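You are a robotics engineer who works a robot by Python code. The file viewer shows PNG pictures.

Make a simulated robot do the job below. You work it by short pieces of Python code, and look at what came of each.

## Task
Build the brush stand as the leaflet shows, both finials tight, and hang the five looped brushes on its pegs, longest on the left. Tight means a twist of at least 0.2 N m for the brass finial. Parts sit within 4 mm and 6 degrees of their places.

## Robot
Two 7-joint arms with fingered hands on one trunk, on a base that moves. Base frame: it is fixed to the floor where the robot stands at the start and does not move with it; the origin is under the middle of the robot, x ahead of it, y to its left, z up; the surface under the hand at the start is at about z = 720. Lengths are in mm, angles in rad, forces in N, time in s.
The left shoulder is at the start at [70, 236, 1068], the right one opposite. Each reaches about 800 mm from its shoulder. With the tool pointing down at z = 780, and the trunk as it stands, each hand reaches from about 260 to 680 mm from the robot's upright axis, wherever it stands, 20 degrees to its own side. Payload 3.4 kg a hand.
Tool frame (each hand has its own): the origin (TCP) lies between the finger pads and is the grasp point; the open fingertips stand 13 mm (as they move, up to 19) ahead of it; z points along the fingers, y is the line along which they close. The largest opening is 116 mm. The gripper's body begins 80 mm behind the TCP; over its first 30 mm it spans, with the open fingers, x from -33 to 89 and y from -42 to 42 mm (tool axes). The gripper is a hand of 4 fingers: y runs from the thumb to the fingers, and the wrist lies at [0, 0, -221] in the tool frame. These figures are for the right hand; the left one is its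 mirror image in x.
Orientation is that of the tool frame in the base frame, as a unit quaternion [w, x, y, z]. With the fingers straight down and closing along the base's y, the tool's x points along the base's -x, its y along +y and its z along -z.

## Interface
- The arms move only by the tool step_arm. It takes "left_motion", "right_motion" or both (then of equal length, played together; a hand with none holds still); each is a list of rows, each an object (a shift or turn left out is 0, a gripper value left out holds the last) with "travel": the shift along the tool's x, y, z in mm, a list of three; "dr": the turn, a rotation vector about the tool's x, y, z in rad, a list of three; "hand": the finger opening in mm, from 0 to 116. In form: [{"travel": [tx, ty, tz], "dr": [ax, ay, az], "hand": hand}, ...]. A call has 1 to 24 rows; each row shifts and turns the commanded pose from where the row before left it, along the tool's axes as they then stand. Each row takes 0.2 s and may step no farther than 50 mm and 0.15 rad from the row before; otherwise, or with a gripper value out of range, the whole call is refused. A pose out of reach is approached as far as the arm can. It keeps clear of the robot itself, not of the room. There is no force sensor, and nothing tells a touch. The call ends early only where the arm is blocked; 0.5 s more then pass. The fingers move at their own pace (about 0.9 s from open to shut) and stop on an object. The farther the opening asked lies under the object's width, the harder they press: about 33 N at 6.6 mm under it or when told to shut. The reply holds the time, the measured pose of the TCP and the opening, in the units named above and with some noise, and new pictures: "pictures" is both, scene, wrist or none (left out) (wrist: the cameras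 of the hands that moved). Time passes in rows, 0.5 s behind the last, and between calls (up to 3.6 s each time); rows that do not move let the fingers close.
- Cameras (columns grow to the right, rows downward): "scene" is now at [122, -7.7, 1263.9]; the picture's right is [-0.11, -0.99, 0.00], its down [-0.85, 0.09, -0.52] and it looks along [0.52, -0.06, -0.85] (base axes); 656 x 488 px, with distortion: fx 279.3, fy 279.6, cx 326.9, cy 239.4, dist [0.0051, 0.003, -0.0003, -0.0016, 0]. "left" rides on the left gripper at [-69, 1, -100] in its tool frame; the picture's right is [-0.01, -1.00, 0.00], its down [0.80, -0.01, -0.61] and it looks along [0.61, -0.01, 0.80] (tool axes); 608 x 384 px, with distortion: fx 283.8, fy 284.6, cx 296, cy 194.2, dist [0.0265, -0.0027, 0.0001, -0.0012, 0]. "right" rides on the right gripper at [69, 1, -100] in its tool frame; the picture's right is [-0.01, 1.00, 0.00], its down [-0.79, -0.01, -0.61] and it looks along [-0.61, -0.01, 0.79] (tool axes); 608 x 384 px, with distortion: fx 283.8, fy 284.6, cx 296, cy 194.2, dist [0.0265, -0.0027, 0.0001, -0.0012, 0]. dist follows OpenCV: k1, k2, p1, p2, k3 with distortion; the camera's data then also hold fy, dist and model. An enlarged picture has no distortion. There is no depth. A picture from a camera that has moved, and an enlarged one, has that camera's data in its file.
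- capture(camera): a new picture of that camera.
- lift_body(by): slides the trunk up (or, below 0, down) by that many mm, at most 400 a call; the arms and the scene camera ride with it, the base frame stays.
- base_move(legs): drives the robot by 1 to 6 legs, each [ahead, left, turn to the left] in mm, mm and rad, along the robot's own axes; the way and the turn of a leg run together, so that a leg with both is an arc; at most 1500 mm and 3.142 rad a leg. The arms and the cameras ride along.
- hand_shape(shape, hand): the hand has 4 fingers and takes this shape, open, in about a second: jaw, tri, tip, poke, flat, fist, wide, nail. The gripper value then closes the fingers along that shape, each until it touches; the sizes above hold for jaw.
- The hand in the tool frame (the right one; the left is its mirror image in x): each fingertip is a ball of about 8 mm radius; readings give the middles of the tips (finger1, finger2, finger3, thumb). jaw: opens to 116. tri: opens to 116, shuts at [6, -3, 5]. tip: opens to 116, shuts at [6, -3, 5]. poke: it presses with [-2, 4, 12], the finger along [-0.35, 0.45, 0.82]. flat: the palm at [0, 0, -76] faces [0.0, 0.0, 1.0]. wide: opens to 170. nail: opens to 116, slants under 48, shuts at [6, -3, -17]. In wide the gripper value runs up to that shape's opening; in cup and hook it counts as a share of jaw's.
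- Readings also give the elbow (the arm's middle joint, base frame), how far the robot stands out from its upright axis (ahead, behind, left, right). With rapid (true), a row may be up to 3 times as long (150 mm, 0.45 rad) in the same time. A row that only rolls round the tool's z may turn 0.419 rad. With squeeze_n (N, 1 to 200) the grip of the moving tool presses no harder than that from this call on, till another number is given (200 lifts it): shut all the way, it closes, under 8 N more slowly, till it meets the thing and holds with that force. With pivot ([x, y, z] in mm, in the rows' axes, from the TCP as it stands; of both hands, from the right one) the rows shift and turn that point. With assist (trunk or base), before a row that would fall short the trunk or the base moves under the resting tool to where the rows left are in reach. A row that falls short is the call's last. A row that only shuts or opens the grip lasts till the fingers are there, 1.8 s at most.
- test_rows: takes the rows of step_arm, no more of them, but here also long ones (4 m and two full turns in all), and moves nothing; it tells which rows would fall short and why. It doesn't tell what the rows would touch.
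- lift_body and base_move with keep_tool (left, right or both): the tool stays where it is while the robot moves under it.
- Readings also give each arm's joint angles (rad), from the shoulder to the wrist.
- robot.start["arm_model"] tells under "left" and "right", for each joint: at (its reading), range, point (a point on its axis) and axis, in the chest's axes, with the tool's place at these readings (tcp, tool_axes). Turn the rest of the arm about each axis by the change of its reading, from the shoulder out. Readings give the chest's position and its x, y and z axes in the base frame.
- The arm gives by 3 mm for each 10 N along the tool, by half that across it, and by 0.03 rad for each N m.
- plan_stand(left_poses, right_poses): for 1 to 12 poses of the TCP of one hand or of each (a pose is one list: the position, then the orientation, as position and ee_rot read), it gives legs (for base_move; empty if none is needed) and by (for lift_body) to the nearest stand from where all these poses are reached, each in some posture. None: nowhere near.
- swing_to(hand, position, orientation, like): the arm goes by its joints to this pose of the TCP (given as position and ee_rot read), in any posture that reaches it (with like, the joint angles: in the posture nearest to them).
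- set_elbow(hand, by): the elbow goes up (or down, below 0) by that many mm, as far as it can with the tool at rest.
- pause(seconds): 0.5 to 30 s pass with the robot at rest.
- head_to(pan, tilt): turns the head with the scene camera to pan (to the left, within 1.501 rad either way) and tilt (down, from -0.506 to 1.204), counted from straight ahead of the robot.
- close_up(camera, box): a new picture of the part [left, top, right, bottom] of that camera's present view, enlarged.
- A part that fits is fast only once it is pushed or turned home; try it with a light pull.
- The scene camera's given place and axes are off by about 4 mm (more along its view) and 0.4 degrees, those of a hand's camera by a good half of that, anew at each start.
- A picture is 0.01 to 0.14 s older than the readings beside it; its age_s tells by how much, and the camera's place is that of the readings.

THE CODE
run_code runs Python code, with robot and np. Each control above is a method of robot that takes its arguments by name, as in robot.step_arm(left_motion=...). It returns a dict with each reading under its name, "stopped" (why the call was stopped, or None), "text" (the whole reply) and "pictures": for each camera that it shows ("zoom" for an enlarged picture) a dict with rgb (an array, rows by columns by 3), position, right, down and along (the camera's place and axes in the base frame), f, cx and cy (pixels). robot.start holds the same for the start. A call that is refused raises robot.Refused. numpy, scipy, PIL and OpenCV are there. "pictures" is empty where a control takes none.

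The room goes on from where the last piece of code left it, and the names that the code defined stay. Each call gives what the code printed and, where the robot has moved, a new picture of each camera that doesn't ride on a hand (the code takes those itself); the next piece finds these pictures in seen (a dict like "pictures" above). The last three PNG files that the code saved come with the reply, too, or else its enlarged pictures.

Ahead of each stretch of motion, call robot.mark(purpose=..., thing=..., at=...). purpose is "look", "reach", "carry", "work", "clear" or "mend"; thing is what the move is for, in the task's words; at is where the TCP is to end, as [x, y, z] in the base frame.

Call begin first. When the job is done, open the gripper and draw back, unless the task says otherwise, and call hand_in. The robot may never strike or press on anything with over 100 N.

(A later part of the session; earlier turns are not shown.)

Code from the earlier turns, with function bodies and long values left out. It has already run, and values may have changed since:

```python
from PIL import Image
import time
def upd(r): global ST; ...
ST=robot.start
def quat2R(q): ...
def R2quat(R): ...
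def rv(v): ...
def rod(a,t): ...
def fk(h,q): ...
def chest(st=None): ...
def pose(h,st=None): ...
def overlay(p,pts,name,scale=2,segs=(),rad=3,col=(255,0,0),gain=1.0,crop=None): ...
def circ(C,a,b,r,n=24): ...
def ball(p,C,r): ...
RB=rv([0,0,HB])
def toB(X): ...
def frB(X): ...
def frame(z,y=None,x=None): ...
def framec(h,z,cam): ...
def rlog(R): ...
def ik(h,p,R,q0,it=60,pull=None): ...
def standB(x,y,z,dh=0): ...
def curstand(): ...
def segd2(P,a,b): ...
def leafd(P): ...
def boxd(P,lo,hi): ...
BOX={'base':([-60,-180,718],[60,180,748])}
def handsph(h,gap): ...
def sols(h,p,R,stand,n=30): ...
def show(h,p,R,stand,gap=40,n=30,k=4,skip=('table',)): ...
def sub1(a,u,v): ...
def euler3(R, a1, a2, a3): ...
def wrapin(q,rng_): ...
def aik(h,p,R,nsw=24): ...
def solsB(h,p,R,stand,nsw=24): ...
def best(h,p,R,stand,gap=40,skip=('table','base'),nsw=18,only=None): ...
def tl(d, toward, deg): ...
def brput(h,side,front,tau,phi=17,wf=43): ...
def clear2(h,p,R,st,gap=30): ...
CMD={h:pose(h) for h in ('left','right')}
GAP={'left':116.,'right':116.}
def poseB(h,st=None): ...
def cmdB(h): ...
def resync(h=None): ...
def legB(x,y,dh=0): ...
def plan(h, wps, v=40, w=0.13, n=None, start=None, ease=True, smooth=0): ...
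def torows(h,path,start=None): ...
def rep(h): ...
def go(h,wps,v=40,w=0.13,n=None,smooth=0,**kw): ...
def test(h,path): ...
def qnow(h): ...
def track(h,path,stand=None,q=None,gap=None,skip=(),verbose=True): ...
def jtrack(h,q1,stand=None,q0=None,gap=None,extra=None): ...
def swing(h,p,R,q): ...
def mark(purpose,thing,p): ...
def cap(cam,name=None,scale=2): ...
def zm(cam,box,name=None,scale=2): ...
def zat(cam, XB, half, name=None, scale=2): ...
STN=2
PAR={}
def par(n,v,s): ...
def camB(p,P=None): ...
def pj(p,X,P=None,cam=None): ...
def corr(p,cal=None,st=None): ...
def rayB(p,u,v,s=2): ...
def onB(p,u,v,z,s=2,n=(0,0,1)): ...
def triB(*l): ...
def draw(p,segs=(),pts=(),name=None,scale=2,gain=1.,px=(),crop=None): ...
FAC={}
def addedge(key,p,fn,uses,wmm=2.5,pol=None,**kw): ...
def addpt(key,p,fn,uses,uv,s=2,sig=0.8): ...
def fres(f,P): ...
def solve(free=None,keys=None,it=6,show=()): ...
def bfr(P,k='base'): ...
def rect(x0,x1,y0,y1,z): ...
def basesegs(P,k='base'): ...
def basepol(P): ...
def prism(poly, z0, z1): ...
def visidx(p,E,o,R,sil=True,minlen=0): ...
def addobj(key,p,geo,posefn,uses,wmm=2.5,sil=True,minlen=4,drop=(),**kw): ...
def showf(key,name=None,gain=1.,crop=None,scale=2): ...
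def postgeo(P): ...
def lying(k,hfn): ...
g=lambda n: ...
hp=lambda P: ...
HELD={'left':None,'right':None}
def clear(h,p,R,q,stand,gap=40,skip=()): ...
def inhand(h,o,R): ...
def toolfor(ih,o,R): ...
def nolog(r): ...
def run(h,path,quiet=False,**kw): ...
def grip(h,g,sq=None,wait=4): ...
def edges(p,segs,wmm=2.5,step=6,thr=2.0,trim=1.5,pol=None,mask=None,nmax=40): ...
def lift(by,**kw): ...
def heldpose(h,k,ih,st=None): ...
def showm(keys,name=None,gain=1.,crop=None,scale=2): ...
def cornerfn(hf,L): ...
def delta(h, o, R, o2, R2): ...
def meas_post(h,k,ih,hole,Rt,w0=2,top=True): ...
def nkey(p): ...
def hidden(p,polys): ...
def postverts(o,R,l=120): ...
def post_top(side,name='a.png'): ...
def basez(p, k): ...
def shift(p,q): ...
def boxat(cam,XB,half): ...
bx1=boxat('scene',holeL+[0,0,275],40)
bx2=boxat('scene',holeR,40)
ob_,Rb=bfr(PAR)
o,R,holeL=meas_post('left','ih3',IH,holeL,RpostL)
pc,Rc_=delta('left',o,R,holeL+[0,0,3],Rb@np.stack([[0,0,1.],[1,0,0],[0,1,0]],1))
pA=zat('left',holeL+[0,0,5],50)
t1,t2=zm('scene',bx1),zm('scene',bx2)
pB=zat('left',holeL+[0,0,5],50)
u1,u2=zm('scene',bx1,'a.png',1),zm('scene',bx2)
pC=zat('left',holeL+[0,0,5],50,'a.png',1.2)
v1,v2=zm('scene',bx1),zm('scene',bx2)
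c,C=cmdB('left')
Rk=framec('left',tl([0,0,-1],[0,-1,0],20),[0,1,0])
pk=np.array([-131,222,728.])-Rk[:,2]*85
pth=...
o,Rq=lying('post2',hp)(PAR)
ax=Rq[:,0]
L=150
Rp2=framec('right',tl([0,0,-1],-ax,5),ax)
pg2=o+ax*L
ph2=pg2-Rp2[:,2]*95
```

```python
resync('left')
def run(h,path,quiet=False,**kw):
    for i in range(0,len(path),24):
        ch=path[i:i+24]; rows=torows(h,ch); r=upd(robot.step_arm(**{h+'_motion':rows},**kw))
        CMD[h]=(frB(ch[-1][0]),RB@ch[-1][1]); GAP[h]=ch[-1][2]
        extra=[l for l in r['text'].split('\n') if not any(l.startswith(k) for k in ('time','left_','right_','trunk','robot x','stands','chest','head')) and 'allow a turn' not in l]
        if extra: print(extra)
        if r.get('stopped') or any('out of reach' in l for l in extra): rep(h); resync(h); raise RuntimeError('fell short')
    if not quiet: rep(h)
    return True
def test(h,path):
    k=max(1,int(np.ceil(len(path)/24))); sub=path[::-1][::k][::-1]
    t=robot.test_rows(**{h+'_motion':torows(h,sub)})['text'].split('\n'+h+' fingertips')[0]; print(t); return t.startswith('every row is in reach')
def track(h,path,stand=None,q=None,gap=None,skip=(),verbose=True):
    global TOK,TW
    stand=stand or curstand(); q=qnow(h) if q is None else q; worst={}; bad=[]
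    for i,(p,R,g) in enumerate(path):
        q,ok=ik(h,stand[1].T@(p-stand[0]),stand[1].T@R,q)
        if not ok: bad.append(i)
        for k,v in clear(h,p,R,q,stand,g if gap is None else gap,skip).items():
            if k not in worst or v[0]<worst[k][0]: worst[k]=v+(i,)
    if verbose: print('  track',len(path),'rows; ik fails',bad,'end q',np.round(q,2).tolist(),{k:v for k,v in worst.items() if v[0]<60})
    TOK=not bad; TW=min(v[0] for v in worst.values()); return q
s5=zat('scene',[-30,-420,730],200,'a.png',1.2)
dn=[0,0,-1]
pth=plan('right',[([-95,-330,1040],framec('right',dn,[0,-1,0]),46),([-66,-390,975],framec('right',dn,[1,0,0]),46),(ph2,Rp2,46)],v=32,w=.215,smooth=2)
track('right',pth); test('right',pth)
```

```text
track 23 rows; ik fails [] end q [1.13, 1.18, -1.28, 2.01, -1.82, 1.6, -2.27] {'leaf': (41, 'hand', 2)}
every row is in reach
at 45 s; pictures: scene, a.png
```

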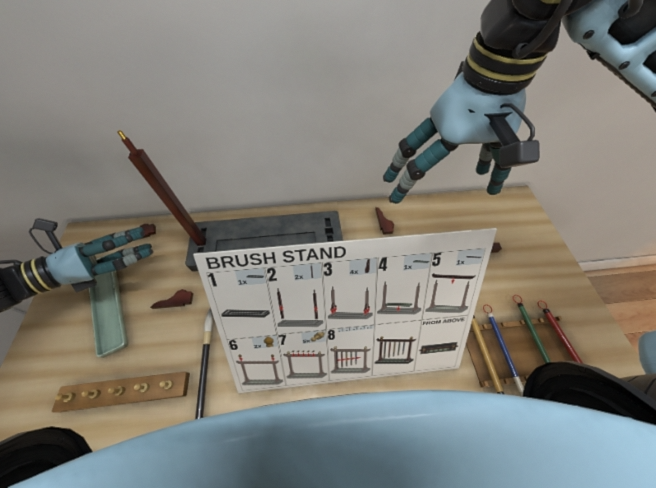

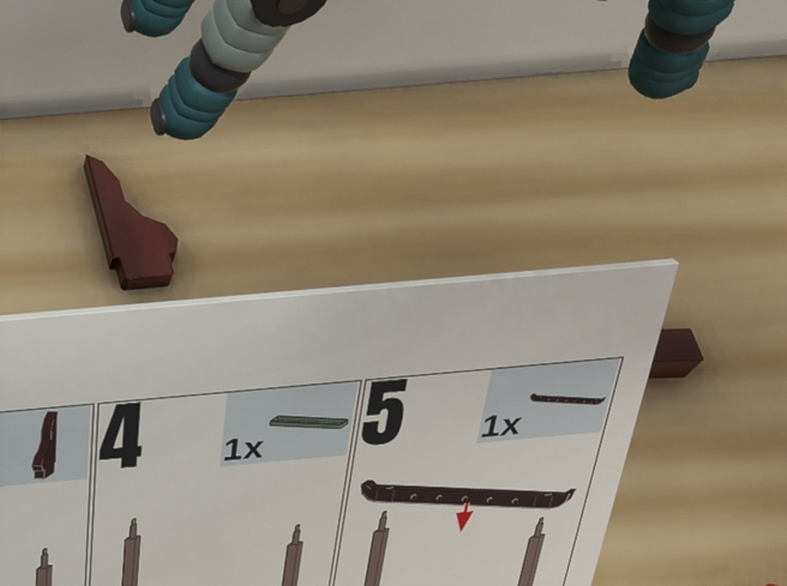

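```python
mark('reach','right post',pg2); run('right',pth,rapid=True)
r1=cap('right'); r1z=zat('right',[-76,-540,735],60)
for w in (4,2,1.2):
    for k,p in [('p2_r1',r1),('p2_r1z',r1z)]: addobj(k,p,postgeo,lying('post2',hp),['post2','pdim','tab'],w,thr=3)
    solve(show=['right','post2','tab'] if w<1.5 else ())
showf('p2_r1','a.png',1.3)
print(clear('right',*poseB('right'),qnow('right'),curstand(),46))
pth=plan('right',[(pg2,Rp2,42)],v=25); track('right',pth)
```

```text
right t 49.7 at [ -69.6 -395.8  828. ] err [-1.2  1.5 -0.9] rot err mrad [1.1 0.8 0.1] gap 46.1 q [1.28, 1.2, -1.45, 2.02, -1.78, 1.55, -2.24] elb [-295. -583. 1078.] chest z 1114.5
  right [-0.15, -0.43, 2.11, -1.66, 1.4, -0.04] sd [0.7, 0.9, 0.9, 1.9, 1.5, 1.5]
  post2 [-77.6, -555.89, 1500.93] sd [0.8, 0.9, 1.7]
  tab [718.93] sd [0.7]
{'wall': (129, 'hand'), 'leaf': (41, 'hand'), 'table': (95, 'hand'), 'base': (204, 'hand'), 'postL': (436, 'hand')}
  track 5 rows; ik fails [] end q [1.13, 1.14, -1.55, 1.88, -1.93, 1.33, -2.27] {'leaf': (33, 'hand', 4), 'table': (2, 'hand', 4)}
at 50 s; pictures: scene, a.png
```

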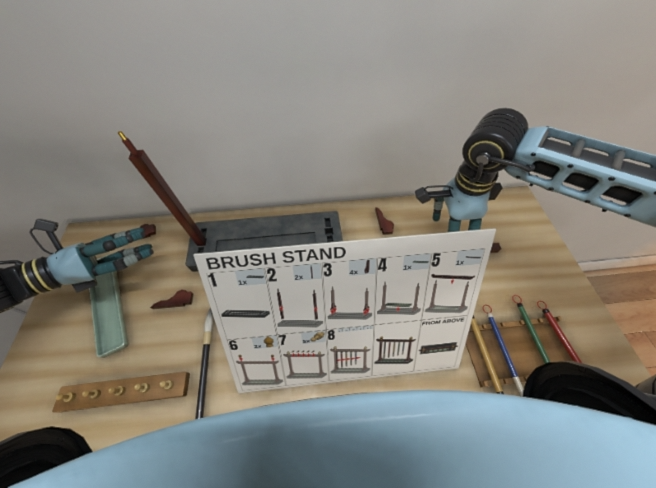

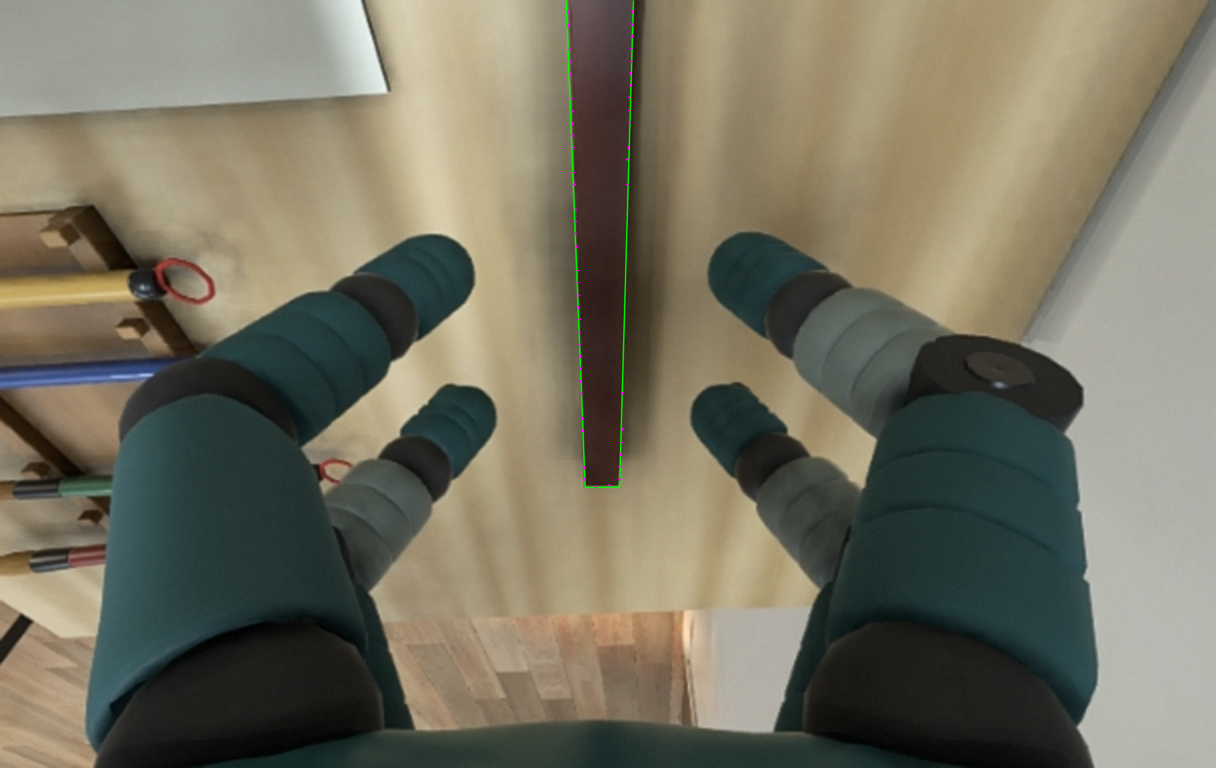

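```python
o,Rq=lying('post2',hp)(PAR); ax=Rq[:,0]; Rp2=framec('right',tl([0,0,-1],-ax,5),ax); pg2=o+ax*150; pg2[2]=734.5
go('right',[(pg2+[.6,-.6,0],Rp2,40)],v=25)
r2=cap('right'); n=addobj('p2_r2',r2,postgeo,lying('post2',hp),['post2','pdim','tab'],2,thr=3); res=fres(FAC['p2_r2'],PAR)*FAC['p2_r2']['sig']; print(n,np.bincount(FAC['p2_r2']['I']),np.abs(res).mean())
showf('p2_r2','a.png',1.3,scale=1.5)
if len(np.unique(FAC['p2_r2']['I']))>=3 and np.abs(res).mean()<3: grip('right',0)
```

```text
right t 51.3 at [ -68.1 -406.4  734.7] err [-1.5  0.5  0.2] rot err mrad [ 5.3  1.7 -4.1] gap 40.3 q [1.19, 1.14, -1.61, 1.88, -1.9, 1.32, -2.26] elb [-289. -572. 1058.] chest z 1109.6
48 [15  0 30  3] 0.8563349141091724
right t 52.9 at [ -68.5 -405.9  735. ] err [-2.   0.9  0.5] rot err mrad [ 5.6  4.6 -1.4] gap 15.1 q [1.19, 1.14, -1.61, 1.88, -1.9, 1.32, -2.27] elb [-289. -572. 1058.] chest z 1109.5
  tips [[19.4, 16.6, 3.9], [-18.4, 16.9, 4.7], [-18.7, -16.0, 5.5], [18.4, -15.9, 5.0]]
at 53 s; pictures: scene, a.png
```

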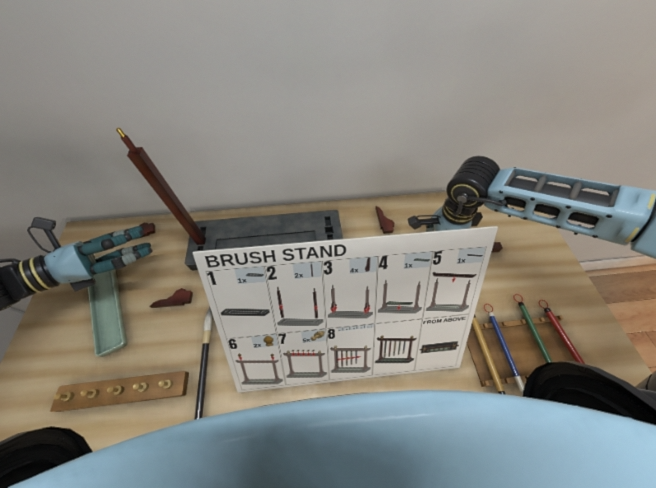

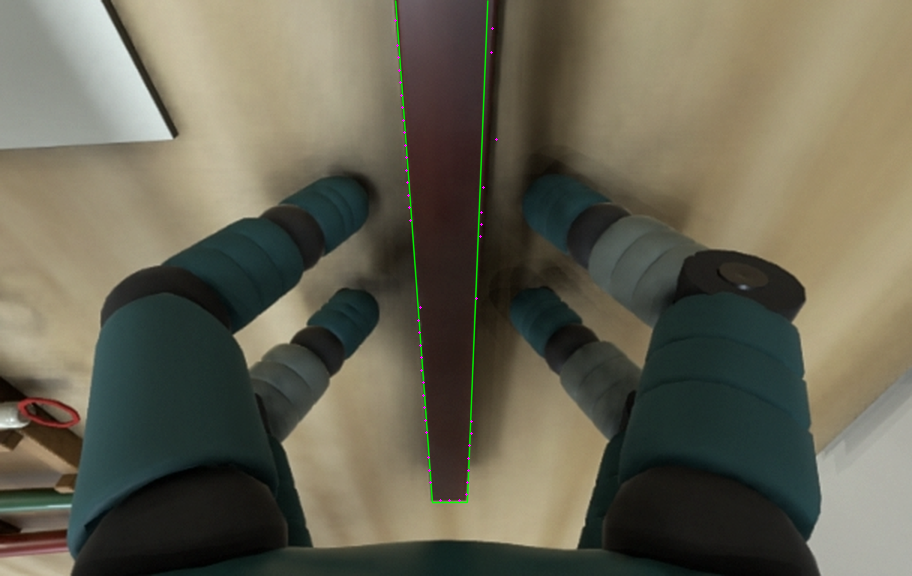

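```python
solve(); o,Rq=lying('post2',hp)(PAR); IH2=inhand('right',o,Rq); print(IH2[0])
HELD['right']=np.array([np.r_[IH2[0]+IH2[1][:,0]*t,10] for t in np.linspace(0,328,12)])
ob_,Rb=bfr(PAR); holeR=ob_+Rb@[0,-150,0]; RpostR=Rb@np.stack([[0,0,1.],[-1,0,0],[0,-1,0]],1); print(np.linalg.det(RpostR))
pH,RH=toolfor(IH2,holeR+[0,0,30],RpostR); print(pH)
c,C=cmdB('right')
pth=plan('right',[(c+[0,0,50],C),(c+[25,40,150],C@rv(0.25*rlog(C.T@RH))),(pH+[-10,-60,30],C@rv(0.8*rlog(C.T@RH))),(pH,RH)],v=38,w=0.11,smooth=2)
track('right',pth[2:],gap=20); test('right',pth)
for lf in ([15,0,130],[30,0,190]):
  ql=track('right',plan('right',[(c+lf,C)]),verbose=False); print('lifted',lf,np.round(ql,2).tolist())
  for q in solsB('right',pH,RH,curstand(),24):
    if clear('right',pH,RH,q,curstand(),20)['leaf'][0]>40 and q[2]<0 and q[5]<0 and q[4]<0: print(np.round(q,2).tolist()); jtrack('right',q,q0=ql,gap=20)
```

```text
[-149.5    1.5   19.6]
0.9999999999999999
[  -1.5 -157.9  930.2]
  track 15 rows; ik fails [] end q [0.58, 0.72, -0.67, 1.57, -0.82, 1.1, -3.0] {'leaf': (28, 'fore', 14), 'table': (52, 'held', 14), 'base': (22, 'held', 14)}
every row is in reach
lifted [15, 0, 130] [1.41, 1.18, -1.46, 1.94, -1.7, 1.62, -2.31]
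[1.82, 0.72, -2.47, 1.57, -2.48, -1.03, -0.8]
  joint path {'wall': (-39, 'hand', np.float64(0.55)), 'leaf': (58, 'fore', np.float64(0.55)), 'table': (28, 'held', np.float64(0.5)), 'base': (16, 'held', np.float64(0.9)), 'postL': (258, 'held', np.float64(0.75))} mid [[65.0, -330.0, 844.0], [124.0, -247.0, 871.0], [97.0, -175.0, 908.0]]
[1.62, 0.85, -2.16, 1.57, -2.77, -0.94, -0.62]
  joint path {'wall': (-59, 'held', np.float64(0.45)), 'leaf': (63, 'fore', np.float64(0.65)), 'table': (49, 'held', np.float64(0.45)), 'base': (22, 'held', np.float64(1.0)), 'postL': (280, 'held', np.float64(0.9))} mid [[76.0, -351.0, 856.0], [143.0, -276.0, 894.0], [112.0, -193.0, 930.0]]
lifted [30, 0, 190] [1.51, 1.14, -1.4, 1.87, -1.62, 1.76, -2.34]
[1.82, 0.72, -2.47, 1.57, -2.48, -1.03, -0.8]
  joint path {'wall': (-62, 'held', np.float64(0.4)), 'leaf': (67, 'fore', np.float64(0.85)), 'table': (52, 'held', np.float64(0.9)), 'base': (22, 'held', np.float64(0.95)), 'postL': (261, 'held', np.float64(0.75))} mid [[86.0, -334.0, 892.0], [147.0, -253.0, 905.0], [113.0, -176.0, 926.0]]
[1.62, 0.85, -2.16, 1.57, -2.77, -0.94, -0.62]
  joint path {'wall': (-84, 'held', np.float64(0.4)), 'leaf': (63, 'fore', np.float64(1.0)), 'table': (52, 'held', np.float64(1.0)), 'base': (22, 'held', np.float64(1.0)), 'postL': (280, 'held', np.float64(0.9))} mid [[96.0, -356.0, 903.0], [165.0, -283.0, 929.0], [128.0, -196.0, 948.0]]
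at 53 s; pictures: scene
```

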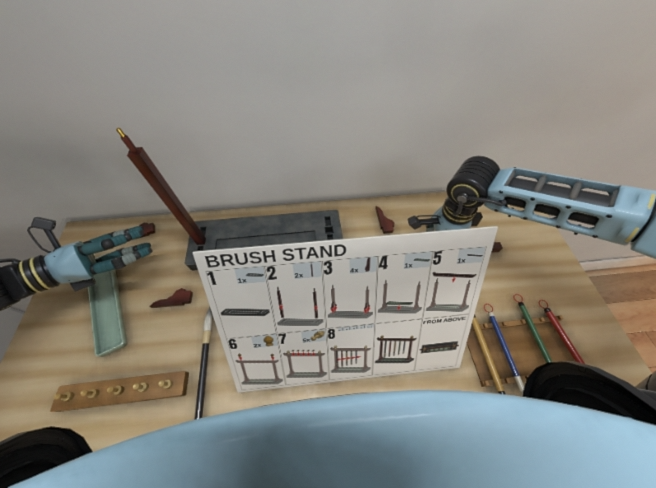

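```python
def jmin(h,q0,q1,stand=None,gap=20,n=13,skip=()):
    stand=stand or curstand(); w=999
    for t in np.linspace(0,1,n):
        q=q0+t*(q1-q0); p,R,_,_=fk(h,q); w=min(w,min(v[0] for v in clear(h,stand[0]+stand[1]@p,stand[1]@R,q,stand,gap,skip).values()))
    return w
res=[]; rng=np.random.default_rng(1); t0=time.time(); st=curstand()
while time.time()-t0<40:
    ps=np.array([rng.uniform(-130,-50),rng.uniform(-560,-380),rng.uniform(800,960)]); Rs=rv([0,0,rng.uniform(-.3,.5)])@C@rv(rng.uniform(0,.7)*rlog(C.T@RH))
    qs,ok=ik('right',st[1].T@(ps-st[0]),st[1].T@Rs,qnow('right'))
    if not ok or qs[6]<-2.9 or min(v[0] for v in clear('right',ps,Rs,qs,st,20).values())<35: continue
    pe=np.array([rng.uniform(-100,-20),rng.uniform(-380,-180),rng.uniform(930,1020)]); Re=rv([0,0,rng.uniform(-.4,.5)])@RH@rv(rng.uniform(0,.3)*rlog(RH.T@C))
    for q in solsB('right',pe,Re,st,14):
        if q[2]<-1.5 and q[5]<0 and -2.75<q[4]<0: res.append((jmin('right',qs,q,n=9),ps,Rs,qs,pe,Re,q))
res.sort(key=lambda a:-a[0]); print(len(res))
for a in res[:8]: print(a[0],a[1].round(),a[2][:,2].round(2)*100,a[4].round(),a[5][:,2].round(2)*100,np.round(a[3],2).tolist(),np.round(a[6],2).tolist())
for y_ in (-200,-260,-320):
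    s2=standB(-486,y_,1110); print(y_,best('right',pH-[0,0,54],RH,s2,20,only=lambda q:q[5]>0 and q[6]<-2))
```

```text
3
-8 [ -65. -384.  956.] [   1.   -4. -100.] [ -91. -184.  979.] [29. 95. -8.] [1.58, 1.18, -1.37, 2.0, -1.51, 1.79, -2.61] [2.0, 1.39, -2.45, 2.29, -2.72, -0.46, -0.75]
-31 [ -85. -384.  886.] [  -1.    4. -100.] [ -40. -191.  930.] [ -6.  99. -11.] [1.43, 1.29, -1.43, 2.09, -1.57, 1.57, -2.42] [1.82, 0.92, -2.41, 1.68, -2.74, -1.03, -0.69]
-41 [ -89. -396.  939.] [  4.  58. -82.] [ -58. -198.  946.] [ -8.  99. -10.] [1.37, 1.58, -1.34, 1.95, -0.99, 1.34, -2.73] [1.92, 0.96, -2.49, 1.76, -2.74, -1.05, -0.69]
-200 (20, array([ 0.4,  0.2, -0.5,  1.4, -1.3,  1.2, -2.9]), {'wall': (70, 'hand'), 'leaf': (20, 'fore'), 'postL': (282, 'held')})
-260 (37, array([ 0.5,  0.2, -0.6,  1.4, -1.4,  1.1, -2.9]), {'wall': (70, 'hand'), 'leaf': (37, 'fore'), 'postL': (282, 'held')})
-320 (51, array([ 0.6,  0. , -0.7,  1.2, -1.4,  1. , -3. ]), {'wall': (70, 'hand'), 'leaf': (51, 'fore'), 'postL': (282, 'held')})
at 53 s; pictures: none, as the robot has not moved
```

```python
s2=standB(-486,-260,1110)
Rk=framec('left',tl([0,0,-1],[0,-1,0],20),[0,1,0]); pk=np.array([-132,222,732.])
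pput,Rput=brput('left',1,True,20)
print('put',[np.round(q,2).tolist() for q in solsB('left',pput,Rput,s2,12) if q[5]>0 and q[2]<0])
print('pick',[np.round(q,2).tolist() for q in solsB('left',pk,Rk,s2,12) if q[2]<0 and q[5]>0])
phv=pk-Rk[:,2]*100+[0,160,0]
for q in solsB('left',phv,Rk,curstand(),18):
    if q[2]<0 and q[5]>0: print(np.round(q,2).tolist()); jtrack('left',q)
```

```text
put [[0.76, 0.85, -0.58, 0.39, -1.0, 1.91, 2.31], [0.89, 0.92, -1.2, 0.39, -0.51, 1.85, 2.23], [1.07, 0.92, -1.85, 0.39, -0.02, 1.82, 2.13], [1.21, 0.86, -2.48, 0.39, 0.47, 1.84, 2.04], [0.71, 0.75, -0.04, 0.39, -1.5, 2.01, 2.34]]
pick [[-0.34, 1.48, -0.11, 1.49, -1.25, 1.17, -0.24], [-0.73, 1.86, -0.09, 1.49, -0.73, 0.89, -0.45], [-0.89, 2.22, -0.32, 1.49, -0.04, 0.76, -0.88], [-1.1, 2.56, -0.54, 1.49, 0.67, 0.87, -1.32]]
[2.37, 1.74, -2.48, 1.5, -1.34, 1.52, -0.2]
  joint path {'wall': (111, 'hand', np.float64(0.0)), 'leaf': (167, 'hand', np.float64(0.05)), 'table': (71, 'hand', np.float64(0.0)), 'base': (72, 'hand', np.float64(0.0)), 'postL': (62, 'hand', np.float64(0.0))} mid [[-72.0, 243.0, 847.0], [-101.0, 277.0, 841.0], [-120.0, 337.0, 829.0]]
[0.48, 1.71, -0.84, 1.5, -1.07, 1.31, -0.29]
  joint path {'wall': (111, 'hand', np.float64(0.0)), 'leaf': (158, 'hand', np.float64(0.2)), 'table': (53, 'hand', np.float64(0.65)), 'base': (70, 'hand', np.float64(0.2)), 'postL': (62, 'hand', np.float64(0.0))} mid [[-72.0, 234.0, 826.0], [-101.0, 268.0, 815.0], [-123.0, 332.0, 809.0]]
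[-0.16, 1.91, -0.46, 1.5, -0.75, 1.13, -0.43]
  joint path {'wall': (111, 'hand', np.float64(0.0)), 'leaf': (167, 'hand', np.float64(0.05)), 'table': (40, 'hand', np.float64(0.45)), 'base': (71, 'hand', np.float64(0.15)), 'postL': (62, 'hand', np.float64(0.0))} mid [[-79.0, 259.0, 810.0], [-118.0, 314.0, 800.0], [-142.0, 377.0, 808.0]]
[-0.42, 2.14, -0.47, 1.5, -0.38, 1.01, -0.65]
  joint path {'wall': (111, 'hand', np.float64(0.0)), 'leaf': (169, 'hand', np.float64(0.0)), 'table': (32, 'hand', np.float64(0.4)), 'base': (72, 'hand', np.float64(0.0)), 'postL': (62, 'hand', np.float64(0.0))} mid [[-91.0, 288.0, 798.0], [-142.0, 367.0, 796.0], [-162.0, 425.0, 820.0]]
[-0.61, 2.36, -0.56, 1.5, 0.04, 0.97, -0.92]
  joint path {'wall': (111, 'hand', np.float64(0.0)), 'leaf': (169, 'hand', np.float64(0.0)), 'table': (28, 'hand', np.float64(0.35)), 'base': (72, 'hand', np.float64(0.0)), 'postL': (62, 'hand', np.float64(0.0))} mid [[-107.0, 316.0, 789.0], [-174.0, 418.0, 801.0], [-181.0, 469.0, 844.0]]
[-0.8, 2.56, -0.69, 1.5, 0.45, 1.03, -1.18]
  joint path {'wall': (111, 'hand', np.float64(0.0)), 'leaf': (169, 'hand', np.float64(0.0)), 'table': (26, 'hand', np.float64(0.3)), 'base': (72, 'hand', np.float64(0.0)), 'postL': (62, 'hand', np.float64(0.0))} mid [[-128.0, 342.0, 783.0], [-212.0, 463.0, 815.0], [-200.0, 507.0, 877.0]]
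at 53 s; pictures: none, as the robot has not moved
```

```python
phv=pk-Rk[:,2]*100+[0,140,0]
ql=min([q for q in solsB('left',phv,Rk,curstand(),48)],key=lambda q:np.abs(q-[0.7,1.7,-1.0,1.5,-1.07,1.31,-0.29]).sum()); print(np.round(ql,2).tolist()); jtrack('left',ql)
assert jmin('left',qnow('left'),ql,gap=46)>40
mark('clear','left post',phv); swing('left',phv,Rk,ql)
mark('carry','right post',pH-[0,0,54])
c,C=cmdB('right'); go('right',[(c+[10,0,70],C)],v=25)
def drive(x,y,dh=0,**kw):
    global STN
    upd(robot.base_move(legs=[legB(x,y,dh)],**kw)); STN+=1; resync(); print('stand',curstand()[0],1000*rlog(curstand()[1])); rep('left'); rep('right')
drive(-486,-240)
c,C=cmdB('right')
pth=plan('right',[(c+[25,110,85],C@rv(0.25*rlog(C.T@RH))),(pH+[-10,-70,30],C@rv(0.8*rlog(C.T@RH))),(pH,RH)],v=38,w=0.11,smooth=2)
full=pth+plan('right',[(pH-[0,0,56],RH)],start=(pH,RH)); track('right',pth,gap=20); track('right',full,gap=20); test('right',full)
```

```text
[0.64, 1.71, -0.98, 1.59, -1.1, 1.29, -0.22]
  joint path {'wall': (111, 'hand', np.float64(0.0)), 'leaf': (152, 'hand', np.float64(0.25)), 'table': (56, 'hand', np.float64(0.65)), 'base': (70, 'hand', np.float64(0.2)), 'postL': (62, 'hand', np.float64(0.0))} mid [[-74.0, 227.0, 829.0], [-104.0, 255.0, 818.0], [-125.0, 314.0, 811.0]]
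left t 56.1 at [-132.4  397.   824.7] err [-0.4  0.8 -1.3] rot err mrad [0.2 1.2 4.2] gap 46.5 q [0.66, 1.72, -1.01, 1.59, -1.09, 1.28, -0.22] elb [-418.  415. 1135.] chest z 1112.1
right t 57.4 at [ -56.4 -403.5  802.9] err [ 0.1  3.3 -1.6] rot err mrad [ 1.3  3.6 -2.8] gap 14.6 q [1.28, 1.17, -1.51, 1.94, -1.81, 1.48, -2.28] elb [-289. -575. 1076.] chest z 1112.5
stand [-485.8 -239.4 1111.2] [ 0.2  2.  -2.2]
left t 59.1 at [-131.8  254.   827.1] err [0. 0. 0.] rot err mrad [0. 0. 0.] gap 46.5 q [0.62, 1.72, -0.97, 1.6, -1.09, 1.28, -0.22] elb [-416.  272. 1138.] chest z 1111.2
right t 59.1 at [ -59.1 -546.6  802. ] err [0. 0. 0.] rot err mrad [0. 0. 0.] gap 14.6 q [1.28, 1.17, -1.51, 1.94, -1.81, 1.48, -2.28] elb [-293. -715. 1075.] chest z 1111.2
  track 16 rows; ik fails [] end q [0.8, 0.49, -1.02, 1.51, -0.85, 0.78, -2.96] {'table': (52, 'held', 15), 'base': (22, 'held', 15)}
  track 18 rows; ik fails [] end q [0.55, 0.3, -0.73, 1.38, -1.15, 0.98, -3.0] {'leaf': (47, 'fore', 17), 'table': (-4, 'held', 17), 'base': (-10, 'held', 17)}
every row is in reach
at 59 s; pictures: scene
```

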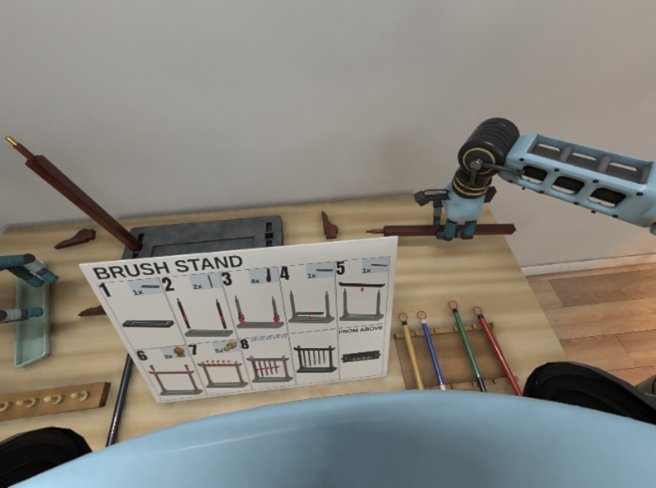

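```python
par('ir1',np.zeros(6),[3,3,5,50,50,30]); hf=heldpose('right','ir1',IH2); o,R=hf(PAR)
a1=cap('right'); a2=zat('right',o,50); a3=zat('scene',o+R[:,0]*160,200)
for w in (5,2.5,1.2):
    for k,p in [('a1',a1),('a2',a2),('a3',a3)]: addobj('ir1_'+k,p,postgeo,hf,['ir1','pdim'],w,thr=2.5)
    solve(show=['right','ir1'] if w<1.5 else ())
showf('ir1_a3','b.png',1.2,scale=1.2)
o,R=hf(PAR); IH2=inhand('right',o,R); ob_,Rb=bfr(PAR); holeR=ob_+Rb@[0,-150,0]; RpostR=Rb@np.stack([[0,0,1.],[-1,0,0],[0,-1,0]],1)
pH,RH=toolfor(IH2,holeR+[0,0,14],RpostR); print(pH)
pth=plan('right',[(c+[25,110,85],C@rv(0.25*rlog(C.T@RH))),(pH+[-10,-70,45],C@rv(0.8*rlog(C.T@RH))),(pH+[0,-5,18],RH),(pH,RH)],v=36,w=0.10,smooth=2)
track('right',pth,gap=20)
if test('right',pth) and TOK and np.abs(PAR['ir1'][:3]).max()<10: run('right',pth); print(clear('right',*poseB('right'),qnow('right'),curstand(),20)); zat('right',holeR+[0,0,5],60,'a.png',1.5)
```

```text
right [0.0, -0.2, 2.01, -1.53, 1.42, -0.3] sd [0.6, 0.8, 0.8, 1.8, 1.4, 1.5]
  ir1 [-0.12, -2.86, 0.22, 9.26, 13.81, 11.98] sd [1.0, 0.8, 0.9, 18.8, 3.4, 2.7]
[  -0.5 -155.9  914.5]
  track 18 rows; ik fails [] end q [0.78, 0.48, -1.02, 1.49, -0.87, 0.77, -3.0] {'table': (36, 'held', 17), 'base': (6, 'held', 17)}
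every row is in reach
right t 63.9 at [   0.6 -157.1  917.2] err [ 1.1 -1.2  2.7] rot err mrad [-1.2 -0.7 -1.9] gap 14.7 q [0.75, 0.47, -0.96, 1.51, -0.93, 0.8, -2.96] elb [-235. -580.  937.] chest z 1111.7
{'wall': (68, 'hand'), 'leaf': (68, 'fore'), 'table': (39, 'held'), 'base': (9, 'held'), 'postL': (279, 'held')}
at 64 s; pictures: scene, b.png, a.png
```

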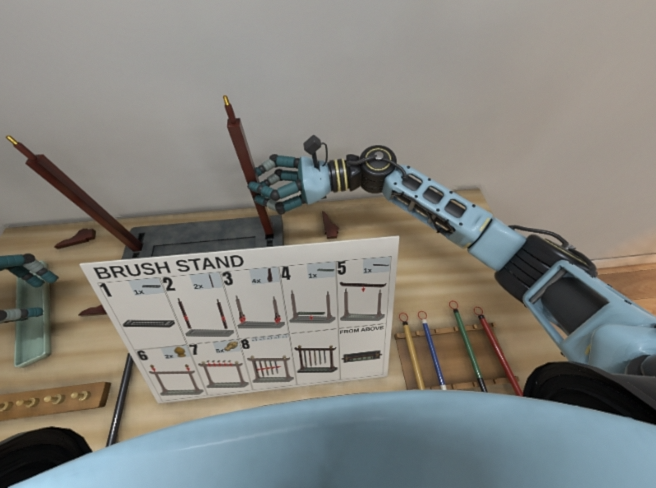

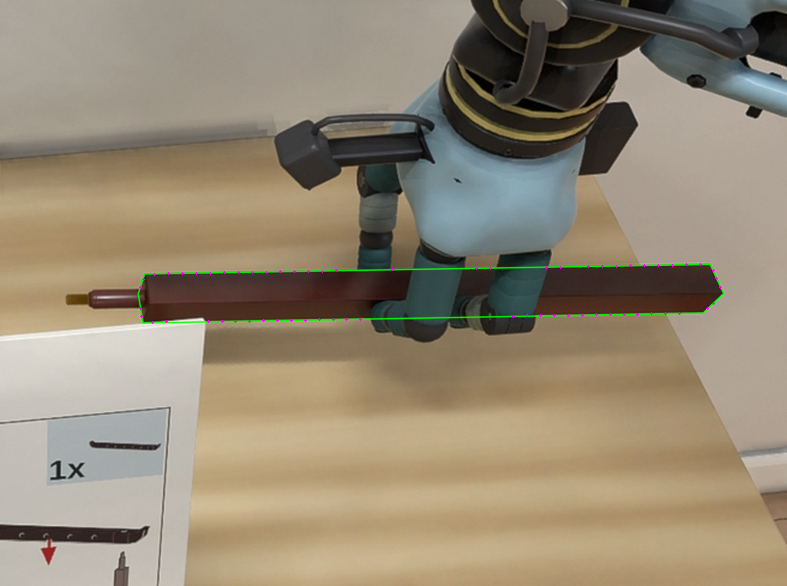

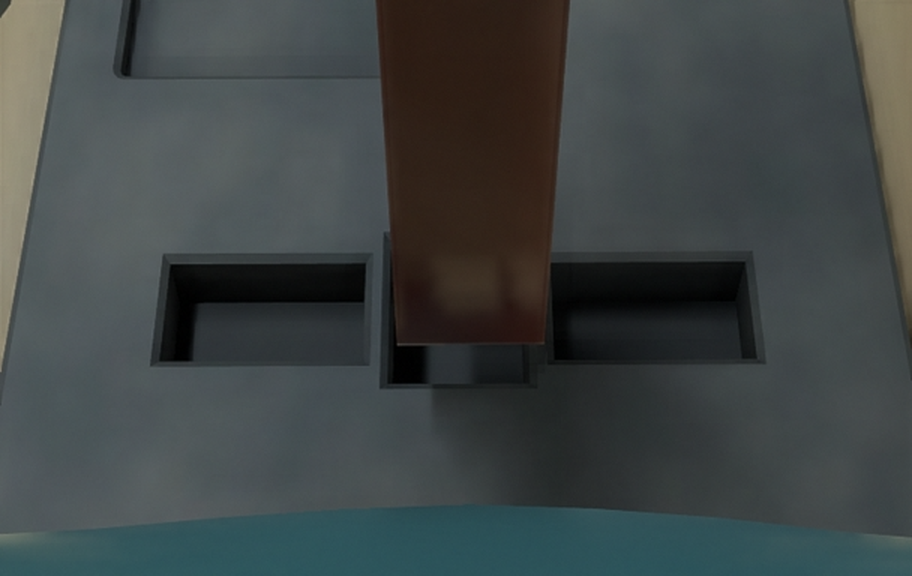

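```python
def leafmask(p):
    V=np.array([[-171,55,987],[-176,-369,987],[-323,55,718],[-328,-369,718]],float); return hidden(p,[V])
def meas_post(h,k,ih,hole,Rt,w0=3):
    hf=heldpose(h,k,ih); pics={'a':cap(h),'b':zat(h,hole+[0,0,5],55),'c':zat('scene',hole+[0,0,15],70),'d':zat('scene',hole+[0,0,170],230)}
    for w in (w0,1.5,1):
        o,R=hf(PAR)
        for n,p in pics.items():
            lm=leafmask(p) if p['cam']=='scene' else (lambda c,X:False); hm=hidden(p,[postverts(o,R)])
            addobj(k+n,p,postgeo,hf,[k,'pdim'],w,thr=2.5,mask=lambda c,X:X[2]<750.5 or lm(c,X))
            if n in 'bc': addedge('b'+k+n,p,basesegs,['base','bdim'],min(w,2),pol=basepol,thr=1.5,mask=lambda c,X:hm(c,X) or lm(c,X))
        solve()
    o,R=hf(PAR); ob_,Rb=bfr(PAR); hole2=ob_+Rb@[0,PAR['bdim'][0]*np.sign(hole[1]),0]; print(k,np.round(PAR[k],1),'base',PAR['base'],'foot-hole',o-hole2,'rot',1000*rlog(R@Rt.T))
    Image.fromarray(np.hstack([showm([k+'b','b'+k+'b'],None,1.8,crop=[250,50,970,718]),showm([k+'c','b'+k+'c'],None,1.8,scale=1.5,crop=[200,20,750,688])])).save('a.png')
    return o,R,hole2
par('ir2',np.zeros(6),[3,3,4,30,30,15])
o,R,holeR=meas_post('right','ir2',IH2,holeR,RpostR); print(PAR['right'],PAR['scene'],PAR['bdim'])
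```

```text
ir2 [ 0.6  0.7 -0.8  0.4 -5.  -3.8] base [  0.4  -0.5 749.7  -2.8] foot-hole [ 1.8 -2.1 17.3] rot [-6.2 -4.3 -1.2]
[-0.   0.3  2.5 -0.5  2.  -0.5] [-1.8 -1.8 -4.4 -0.1  3.4  0.9] [150.    9.4   6.5  12.6  39.6 116.5   2.  -50. ]
at 64 s; pictures: a.png
```

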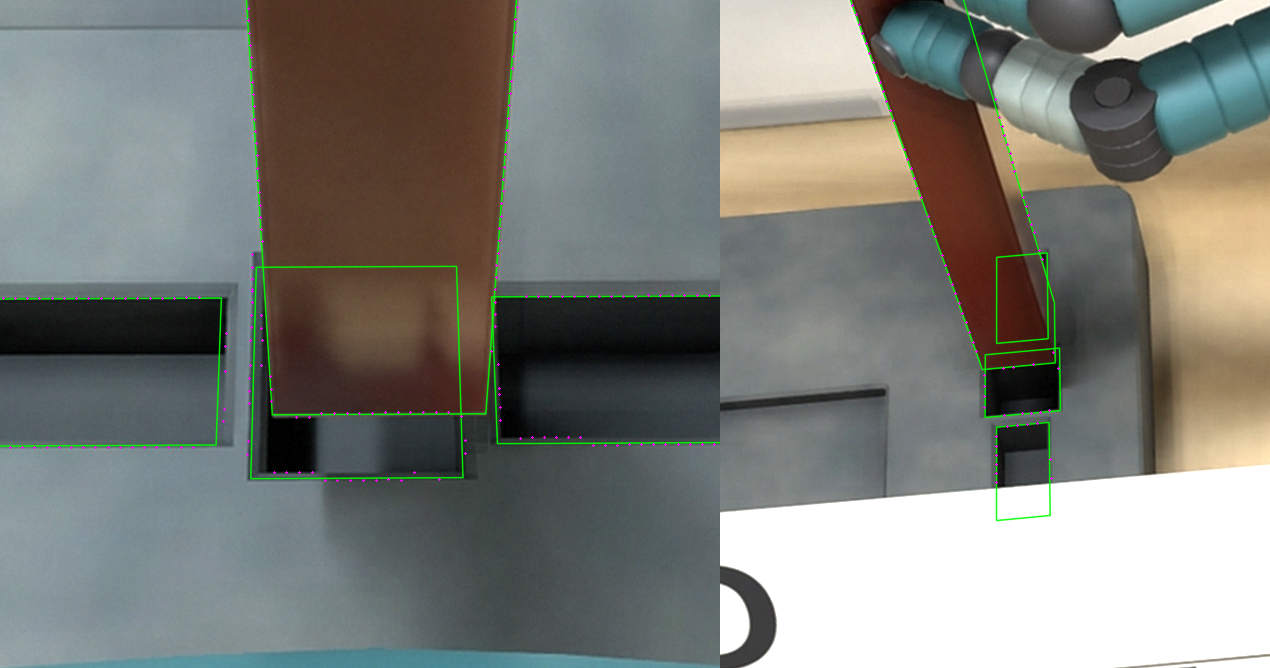

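```python
pc,Rc_=delta('right',o,R,holeR+[0.5,0,4],RpostR)
go('right',[(pc,Rc_)],n=4)
par('ir3',PAR['ir2'],[1,1,1,10,10,10]); o,R,holeR=meas_post('right','ir3',IH2,holeR,RpostR,2)
```

```text
right t 65.0 at [  -1.1 -156.5  904.6] err [ 0.  -1.8  3.4] rot err mrad [ 1.2  4.5 -1.5] gap 14.7 q [0.72, 0.45, -0.96, 1.48, -0.92, 0.81, -3.0] elb [-237. -577.  929.] chest z 1111.7
ir3 [-0.9  1.  -0.   1.2 -5.3 -5.4] base [  0.4  -0.8 749.7  -3.2] foot-hole [-1.   0.7  3.2] rot [2.1 3.7 1.3]
at 65 s; pictures: scene, a.png
```

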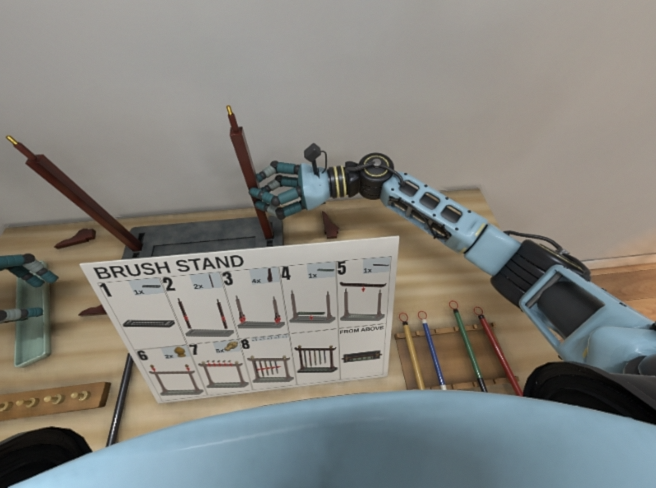

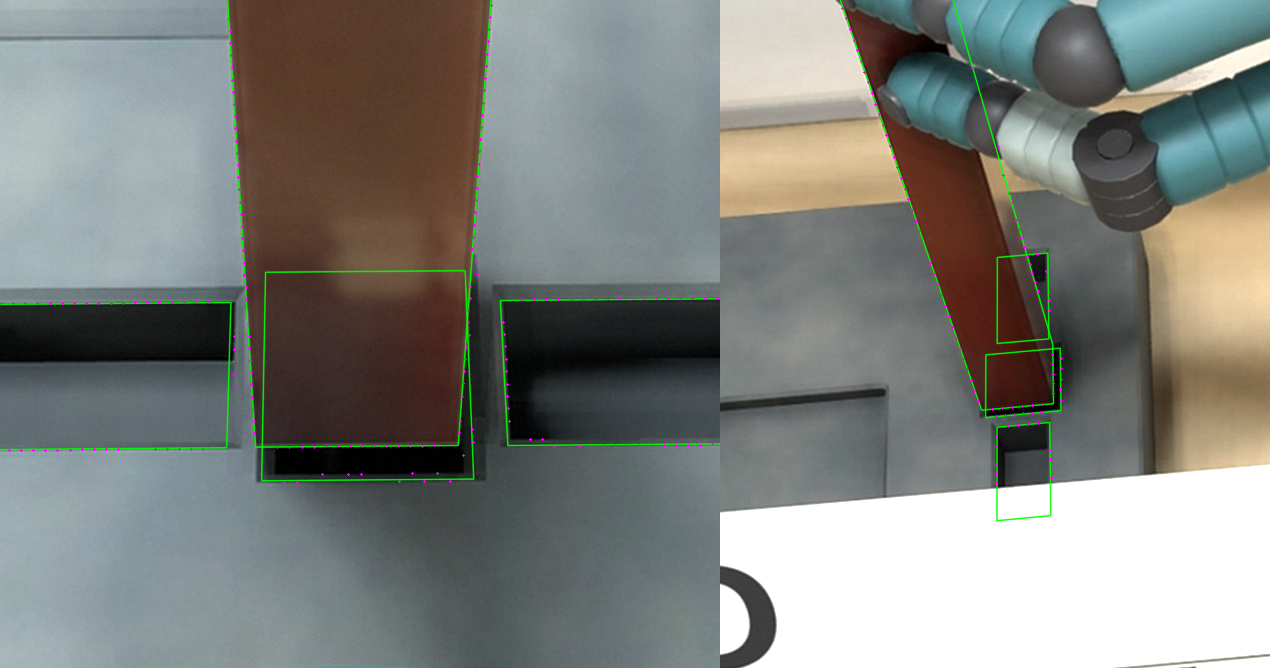

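```python
c,C=cmdB('right'); z0=poseB('right')[0][2]; mark('work','right post',c-[0,0,27])
go('right',[(c+[1.2,-.6,-1],C),(c+[1.2,-.6,-14],C)],v=4)
dz=z0-poseB('right')[0][2]; print('down',dz)
p=zat('right',holeR+[0,0,5],55,'a.png',1.2)
if dz>11.5:
    c,C=cmdB('right'); go('right',[(c+[0,0,-(27.2-dz)-5],C)],n=6); print('down',z0-poseB('right')[0][2]); print(clear('right',*poseB('right'),qnow('right'),curstand(),20)); zat('right',holeR+[0,0,5],55,'b.png',1.2)
```

```text
right t 66.3 at [  -0.4 -155.9  889.8] err [-0.5 -0.6  2.6] rot err mrad [ 3.   2.4 -1.4] gap 14.7 q [0.65, 0.4, -0.88, 1.44, -1.0, 0.86, -3.01] elb [-246. -560.  916.] chest z 1111.6
down 14.800000000000068
right t 67.9 at [  -0.7 -156.7  876.8] err [-0.8 -1.4  7. ] rot err mrad [ 4.9  0.3 -1.3] gap 15.0 q [0.56, 0.31, -0.74, 1.39, -1.14, 0.96, -3.0] elb [-260. -541.  899.] chest z 1112.1
down 27.800000000000068
{'wall': (70, 'hand'), 'leaf': (45, 'fore'), 'table': (-2, 'held'), 'base': (-10, 'held'), 'postL': (280, 'held')}
at 68 s; pictures: scene, a.png, b.png
```

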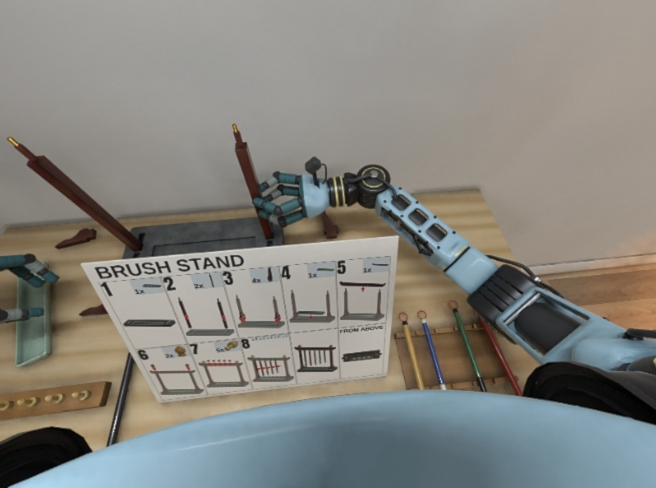

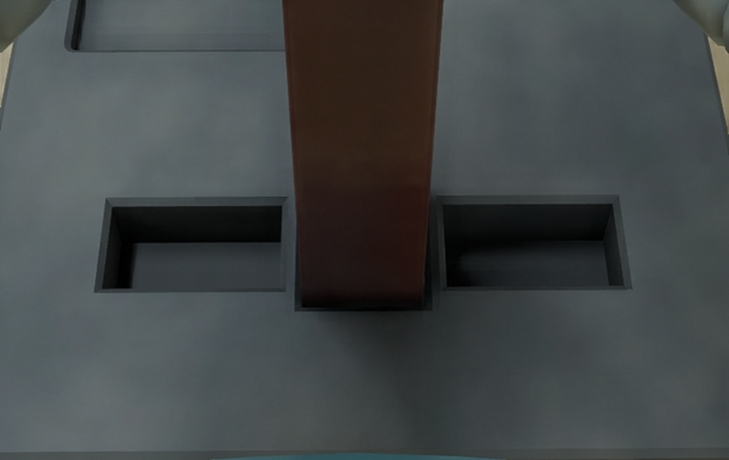

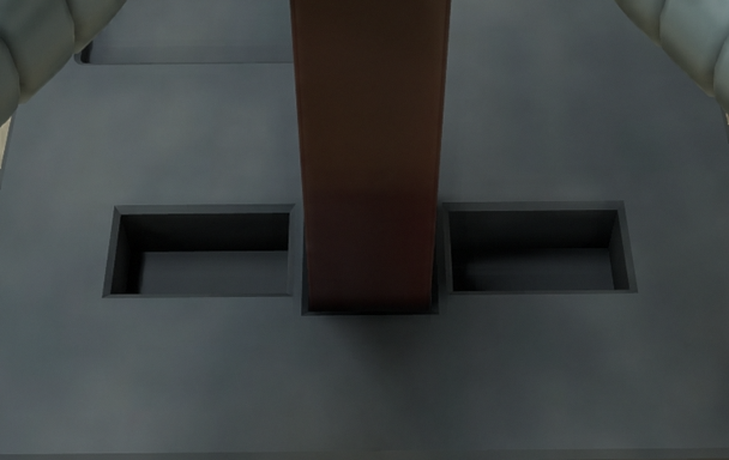

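```python
c,C=cmdB('right'); z1=poseB('right')[0][2]
go('right',[(c+[0,0,9.5],C)],n=4); print('rose',poseB('right')[0][2]-z1)
```

```text
right t 72.0 at [  -0.1 -155.3  881.9] err [-0.2  0.   2.6] rot err mrad [ 2.   1.5 -0.4] gap 15.0 q [0.56, 0.32, -0.74, 1.42, -1.15, 0.95, -2.98] elb [-258. -543.  900.] chest z 1112.5
rose 5.100000000000023
at 72 s; pictures: scene
```

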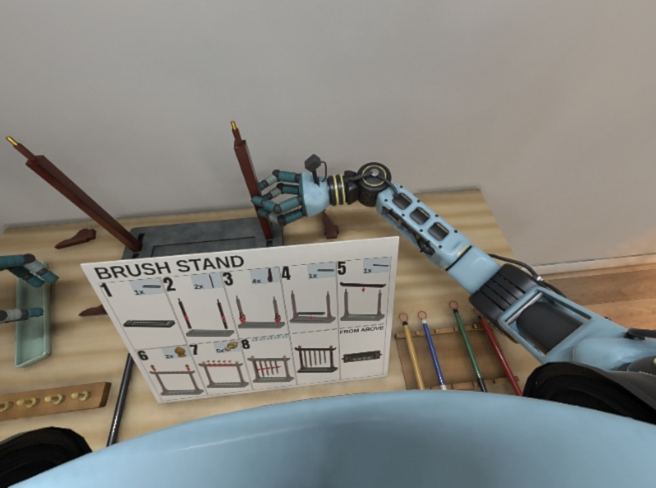

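```python
c,C=cmdB('right'); go('right',[(c+[0,0,-7.5],C)],n=3)
c,C=cmdB('right'); HELD['right']=None; BOX['postR']=([-9,-159,748],[9,-141,1055])
pe=c+[-15,-90,50]
pth=[[c,C,46.],[c,C,46.],[c+[0,0,2],C,46.]]+plan('right',[(c+[0,-40,12],C,46),(pe,C,46)],start=(c+[0,0,2],C),v=28)
for r_ in pth: r_[2]=46.
track('right',pth[4:]); 
assert TOK and test('right',pth)
mark('clear','right post',pe); run('right',pth)
mark('reach','bracket',pk)
r=upd(robot.hand_shape(shape='tip',hand='left')); print(r['left_finger_gap'],r['left_fingertips']); GAP['left']=116.
cap('left','a.png')
```

```text
right t 72.9 at [  -0.7 -154.8  876.6] err [-0.7  0.5  4.8] rot err mrad [ 5.   0.2 -3.4] gap 15.0 q [0.55, 0.31, -0.74, 1.4, -1.14, 0.96, -3.0] elb [-262. -544.  896.] chest z 1112.0
  track 4 rows; ik fails [] end q [0.5, 0.56, -0.61, 1.63, -1.04, 1.05, -2.91] {'postR': (28, 'hand', 0)}
every row is in reach
right t 75.9 at [ -16.4 -244.6  921.7] err [-1.4  0.7 -0.1] rot err mrad [ 1.   2.4 -3.4] gap 47.2 q [0.49, 0.57, -0.61, 1.65, -1.05, 1.04, -2.89] elb [-286. -608.  910.] chest z 1112.5
115.0 [[-18.9, 65.0, 5.4], [18.8, 65.0, 5.2], [19.1, -63.9, 4.9], [-18.0, -65.2, 5.1]]
at 77 s; pictures: scene, a.png
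```

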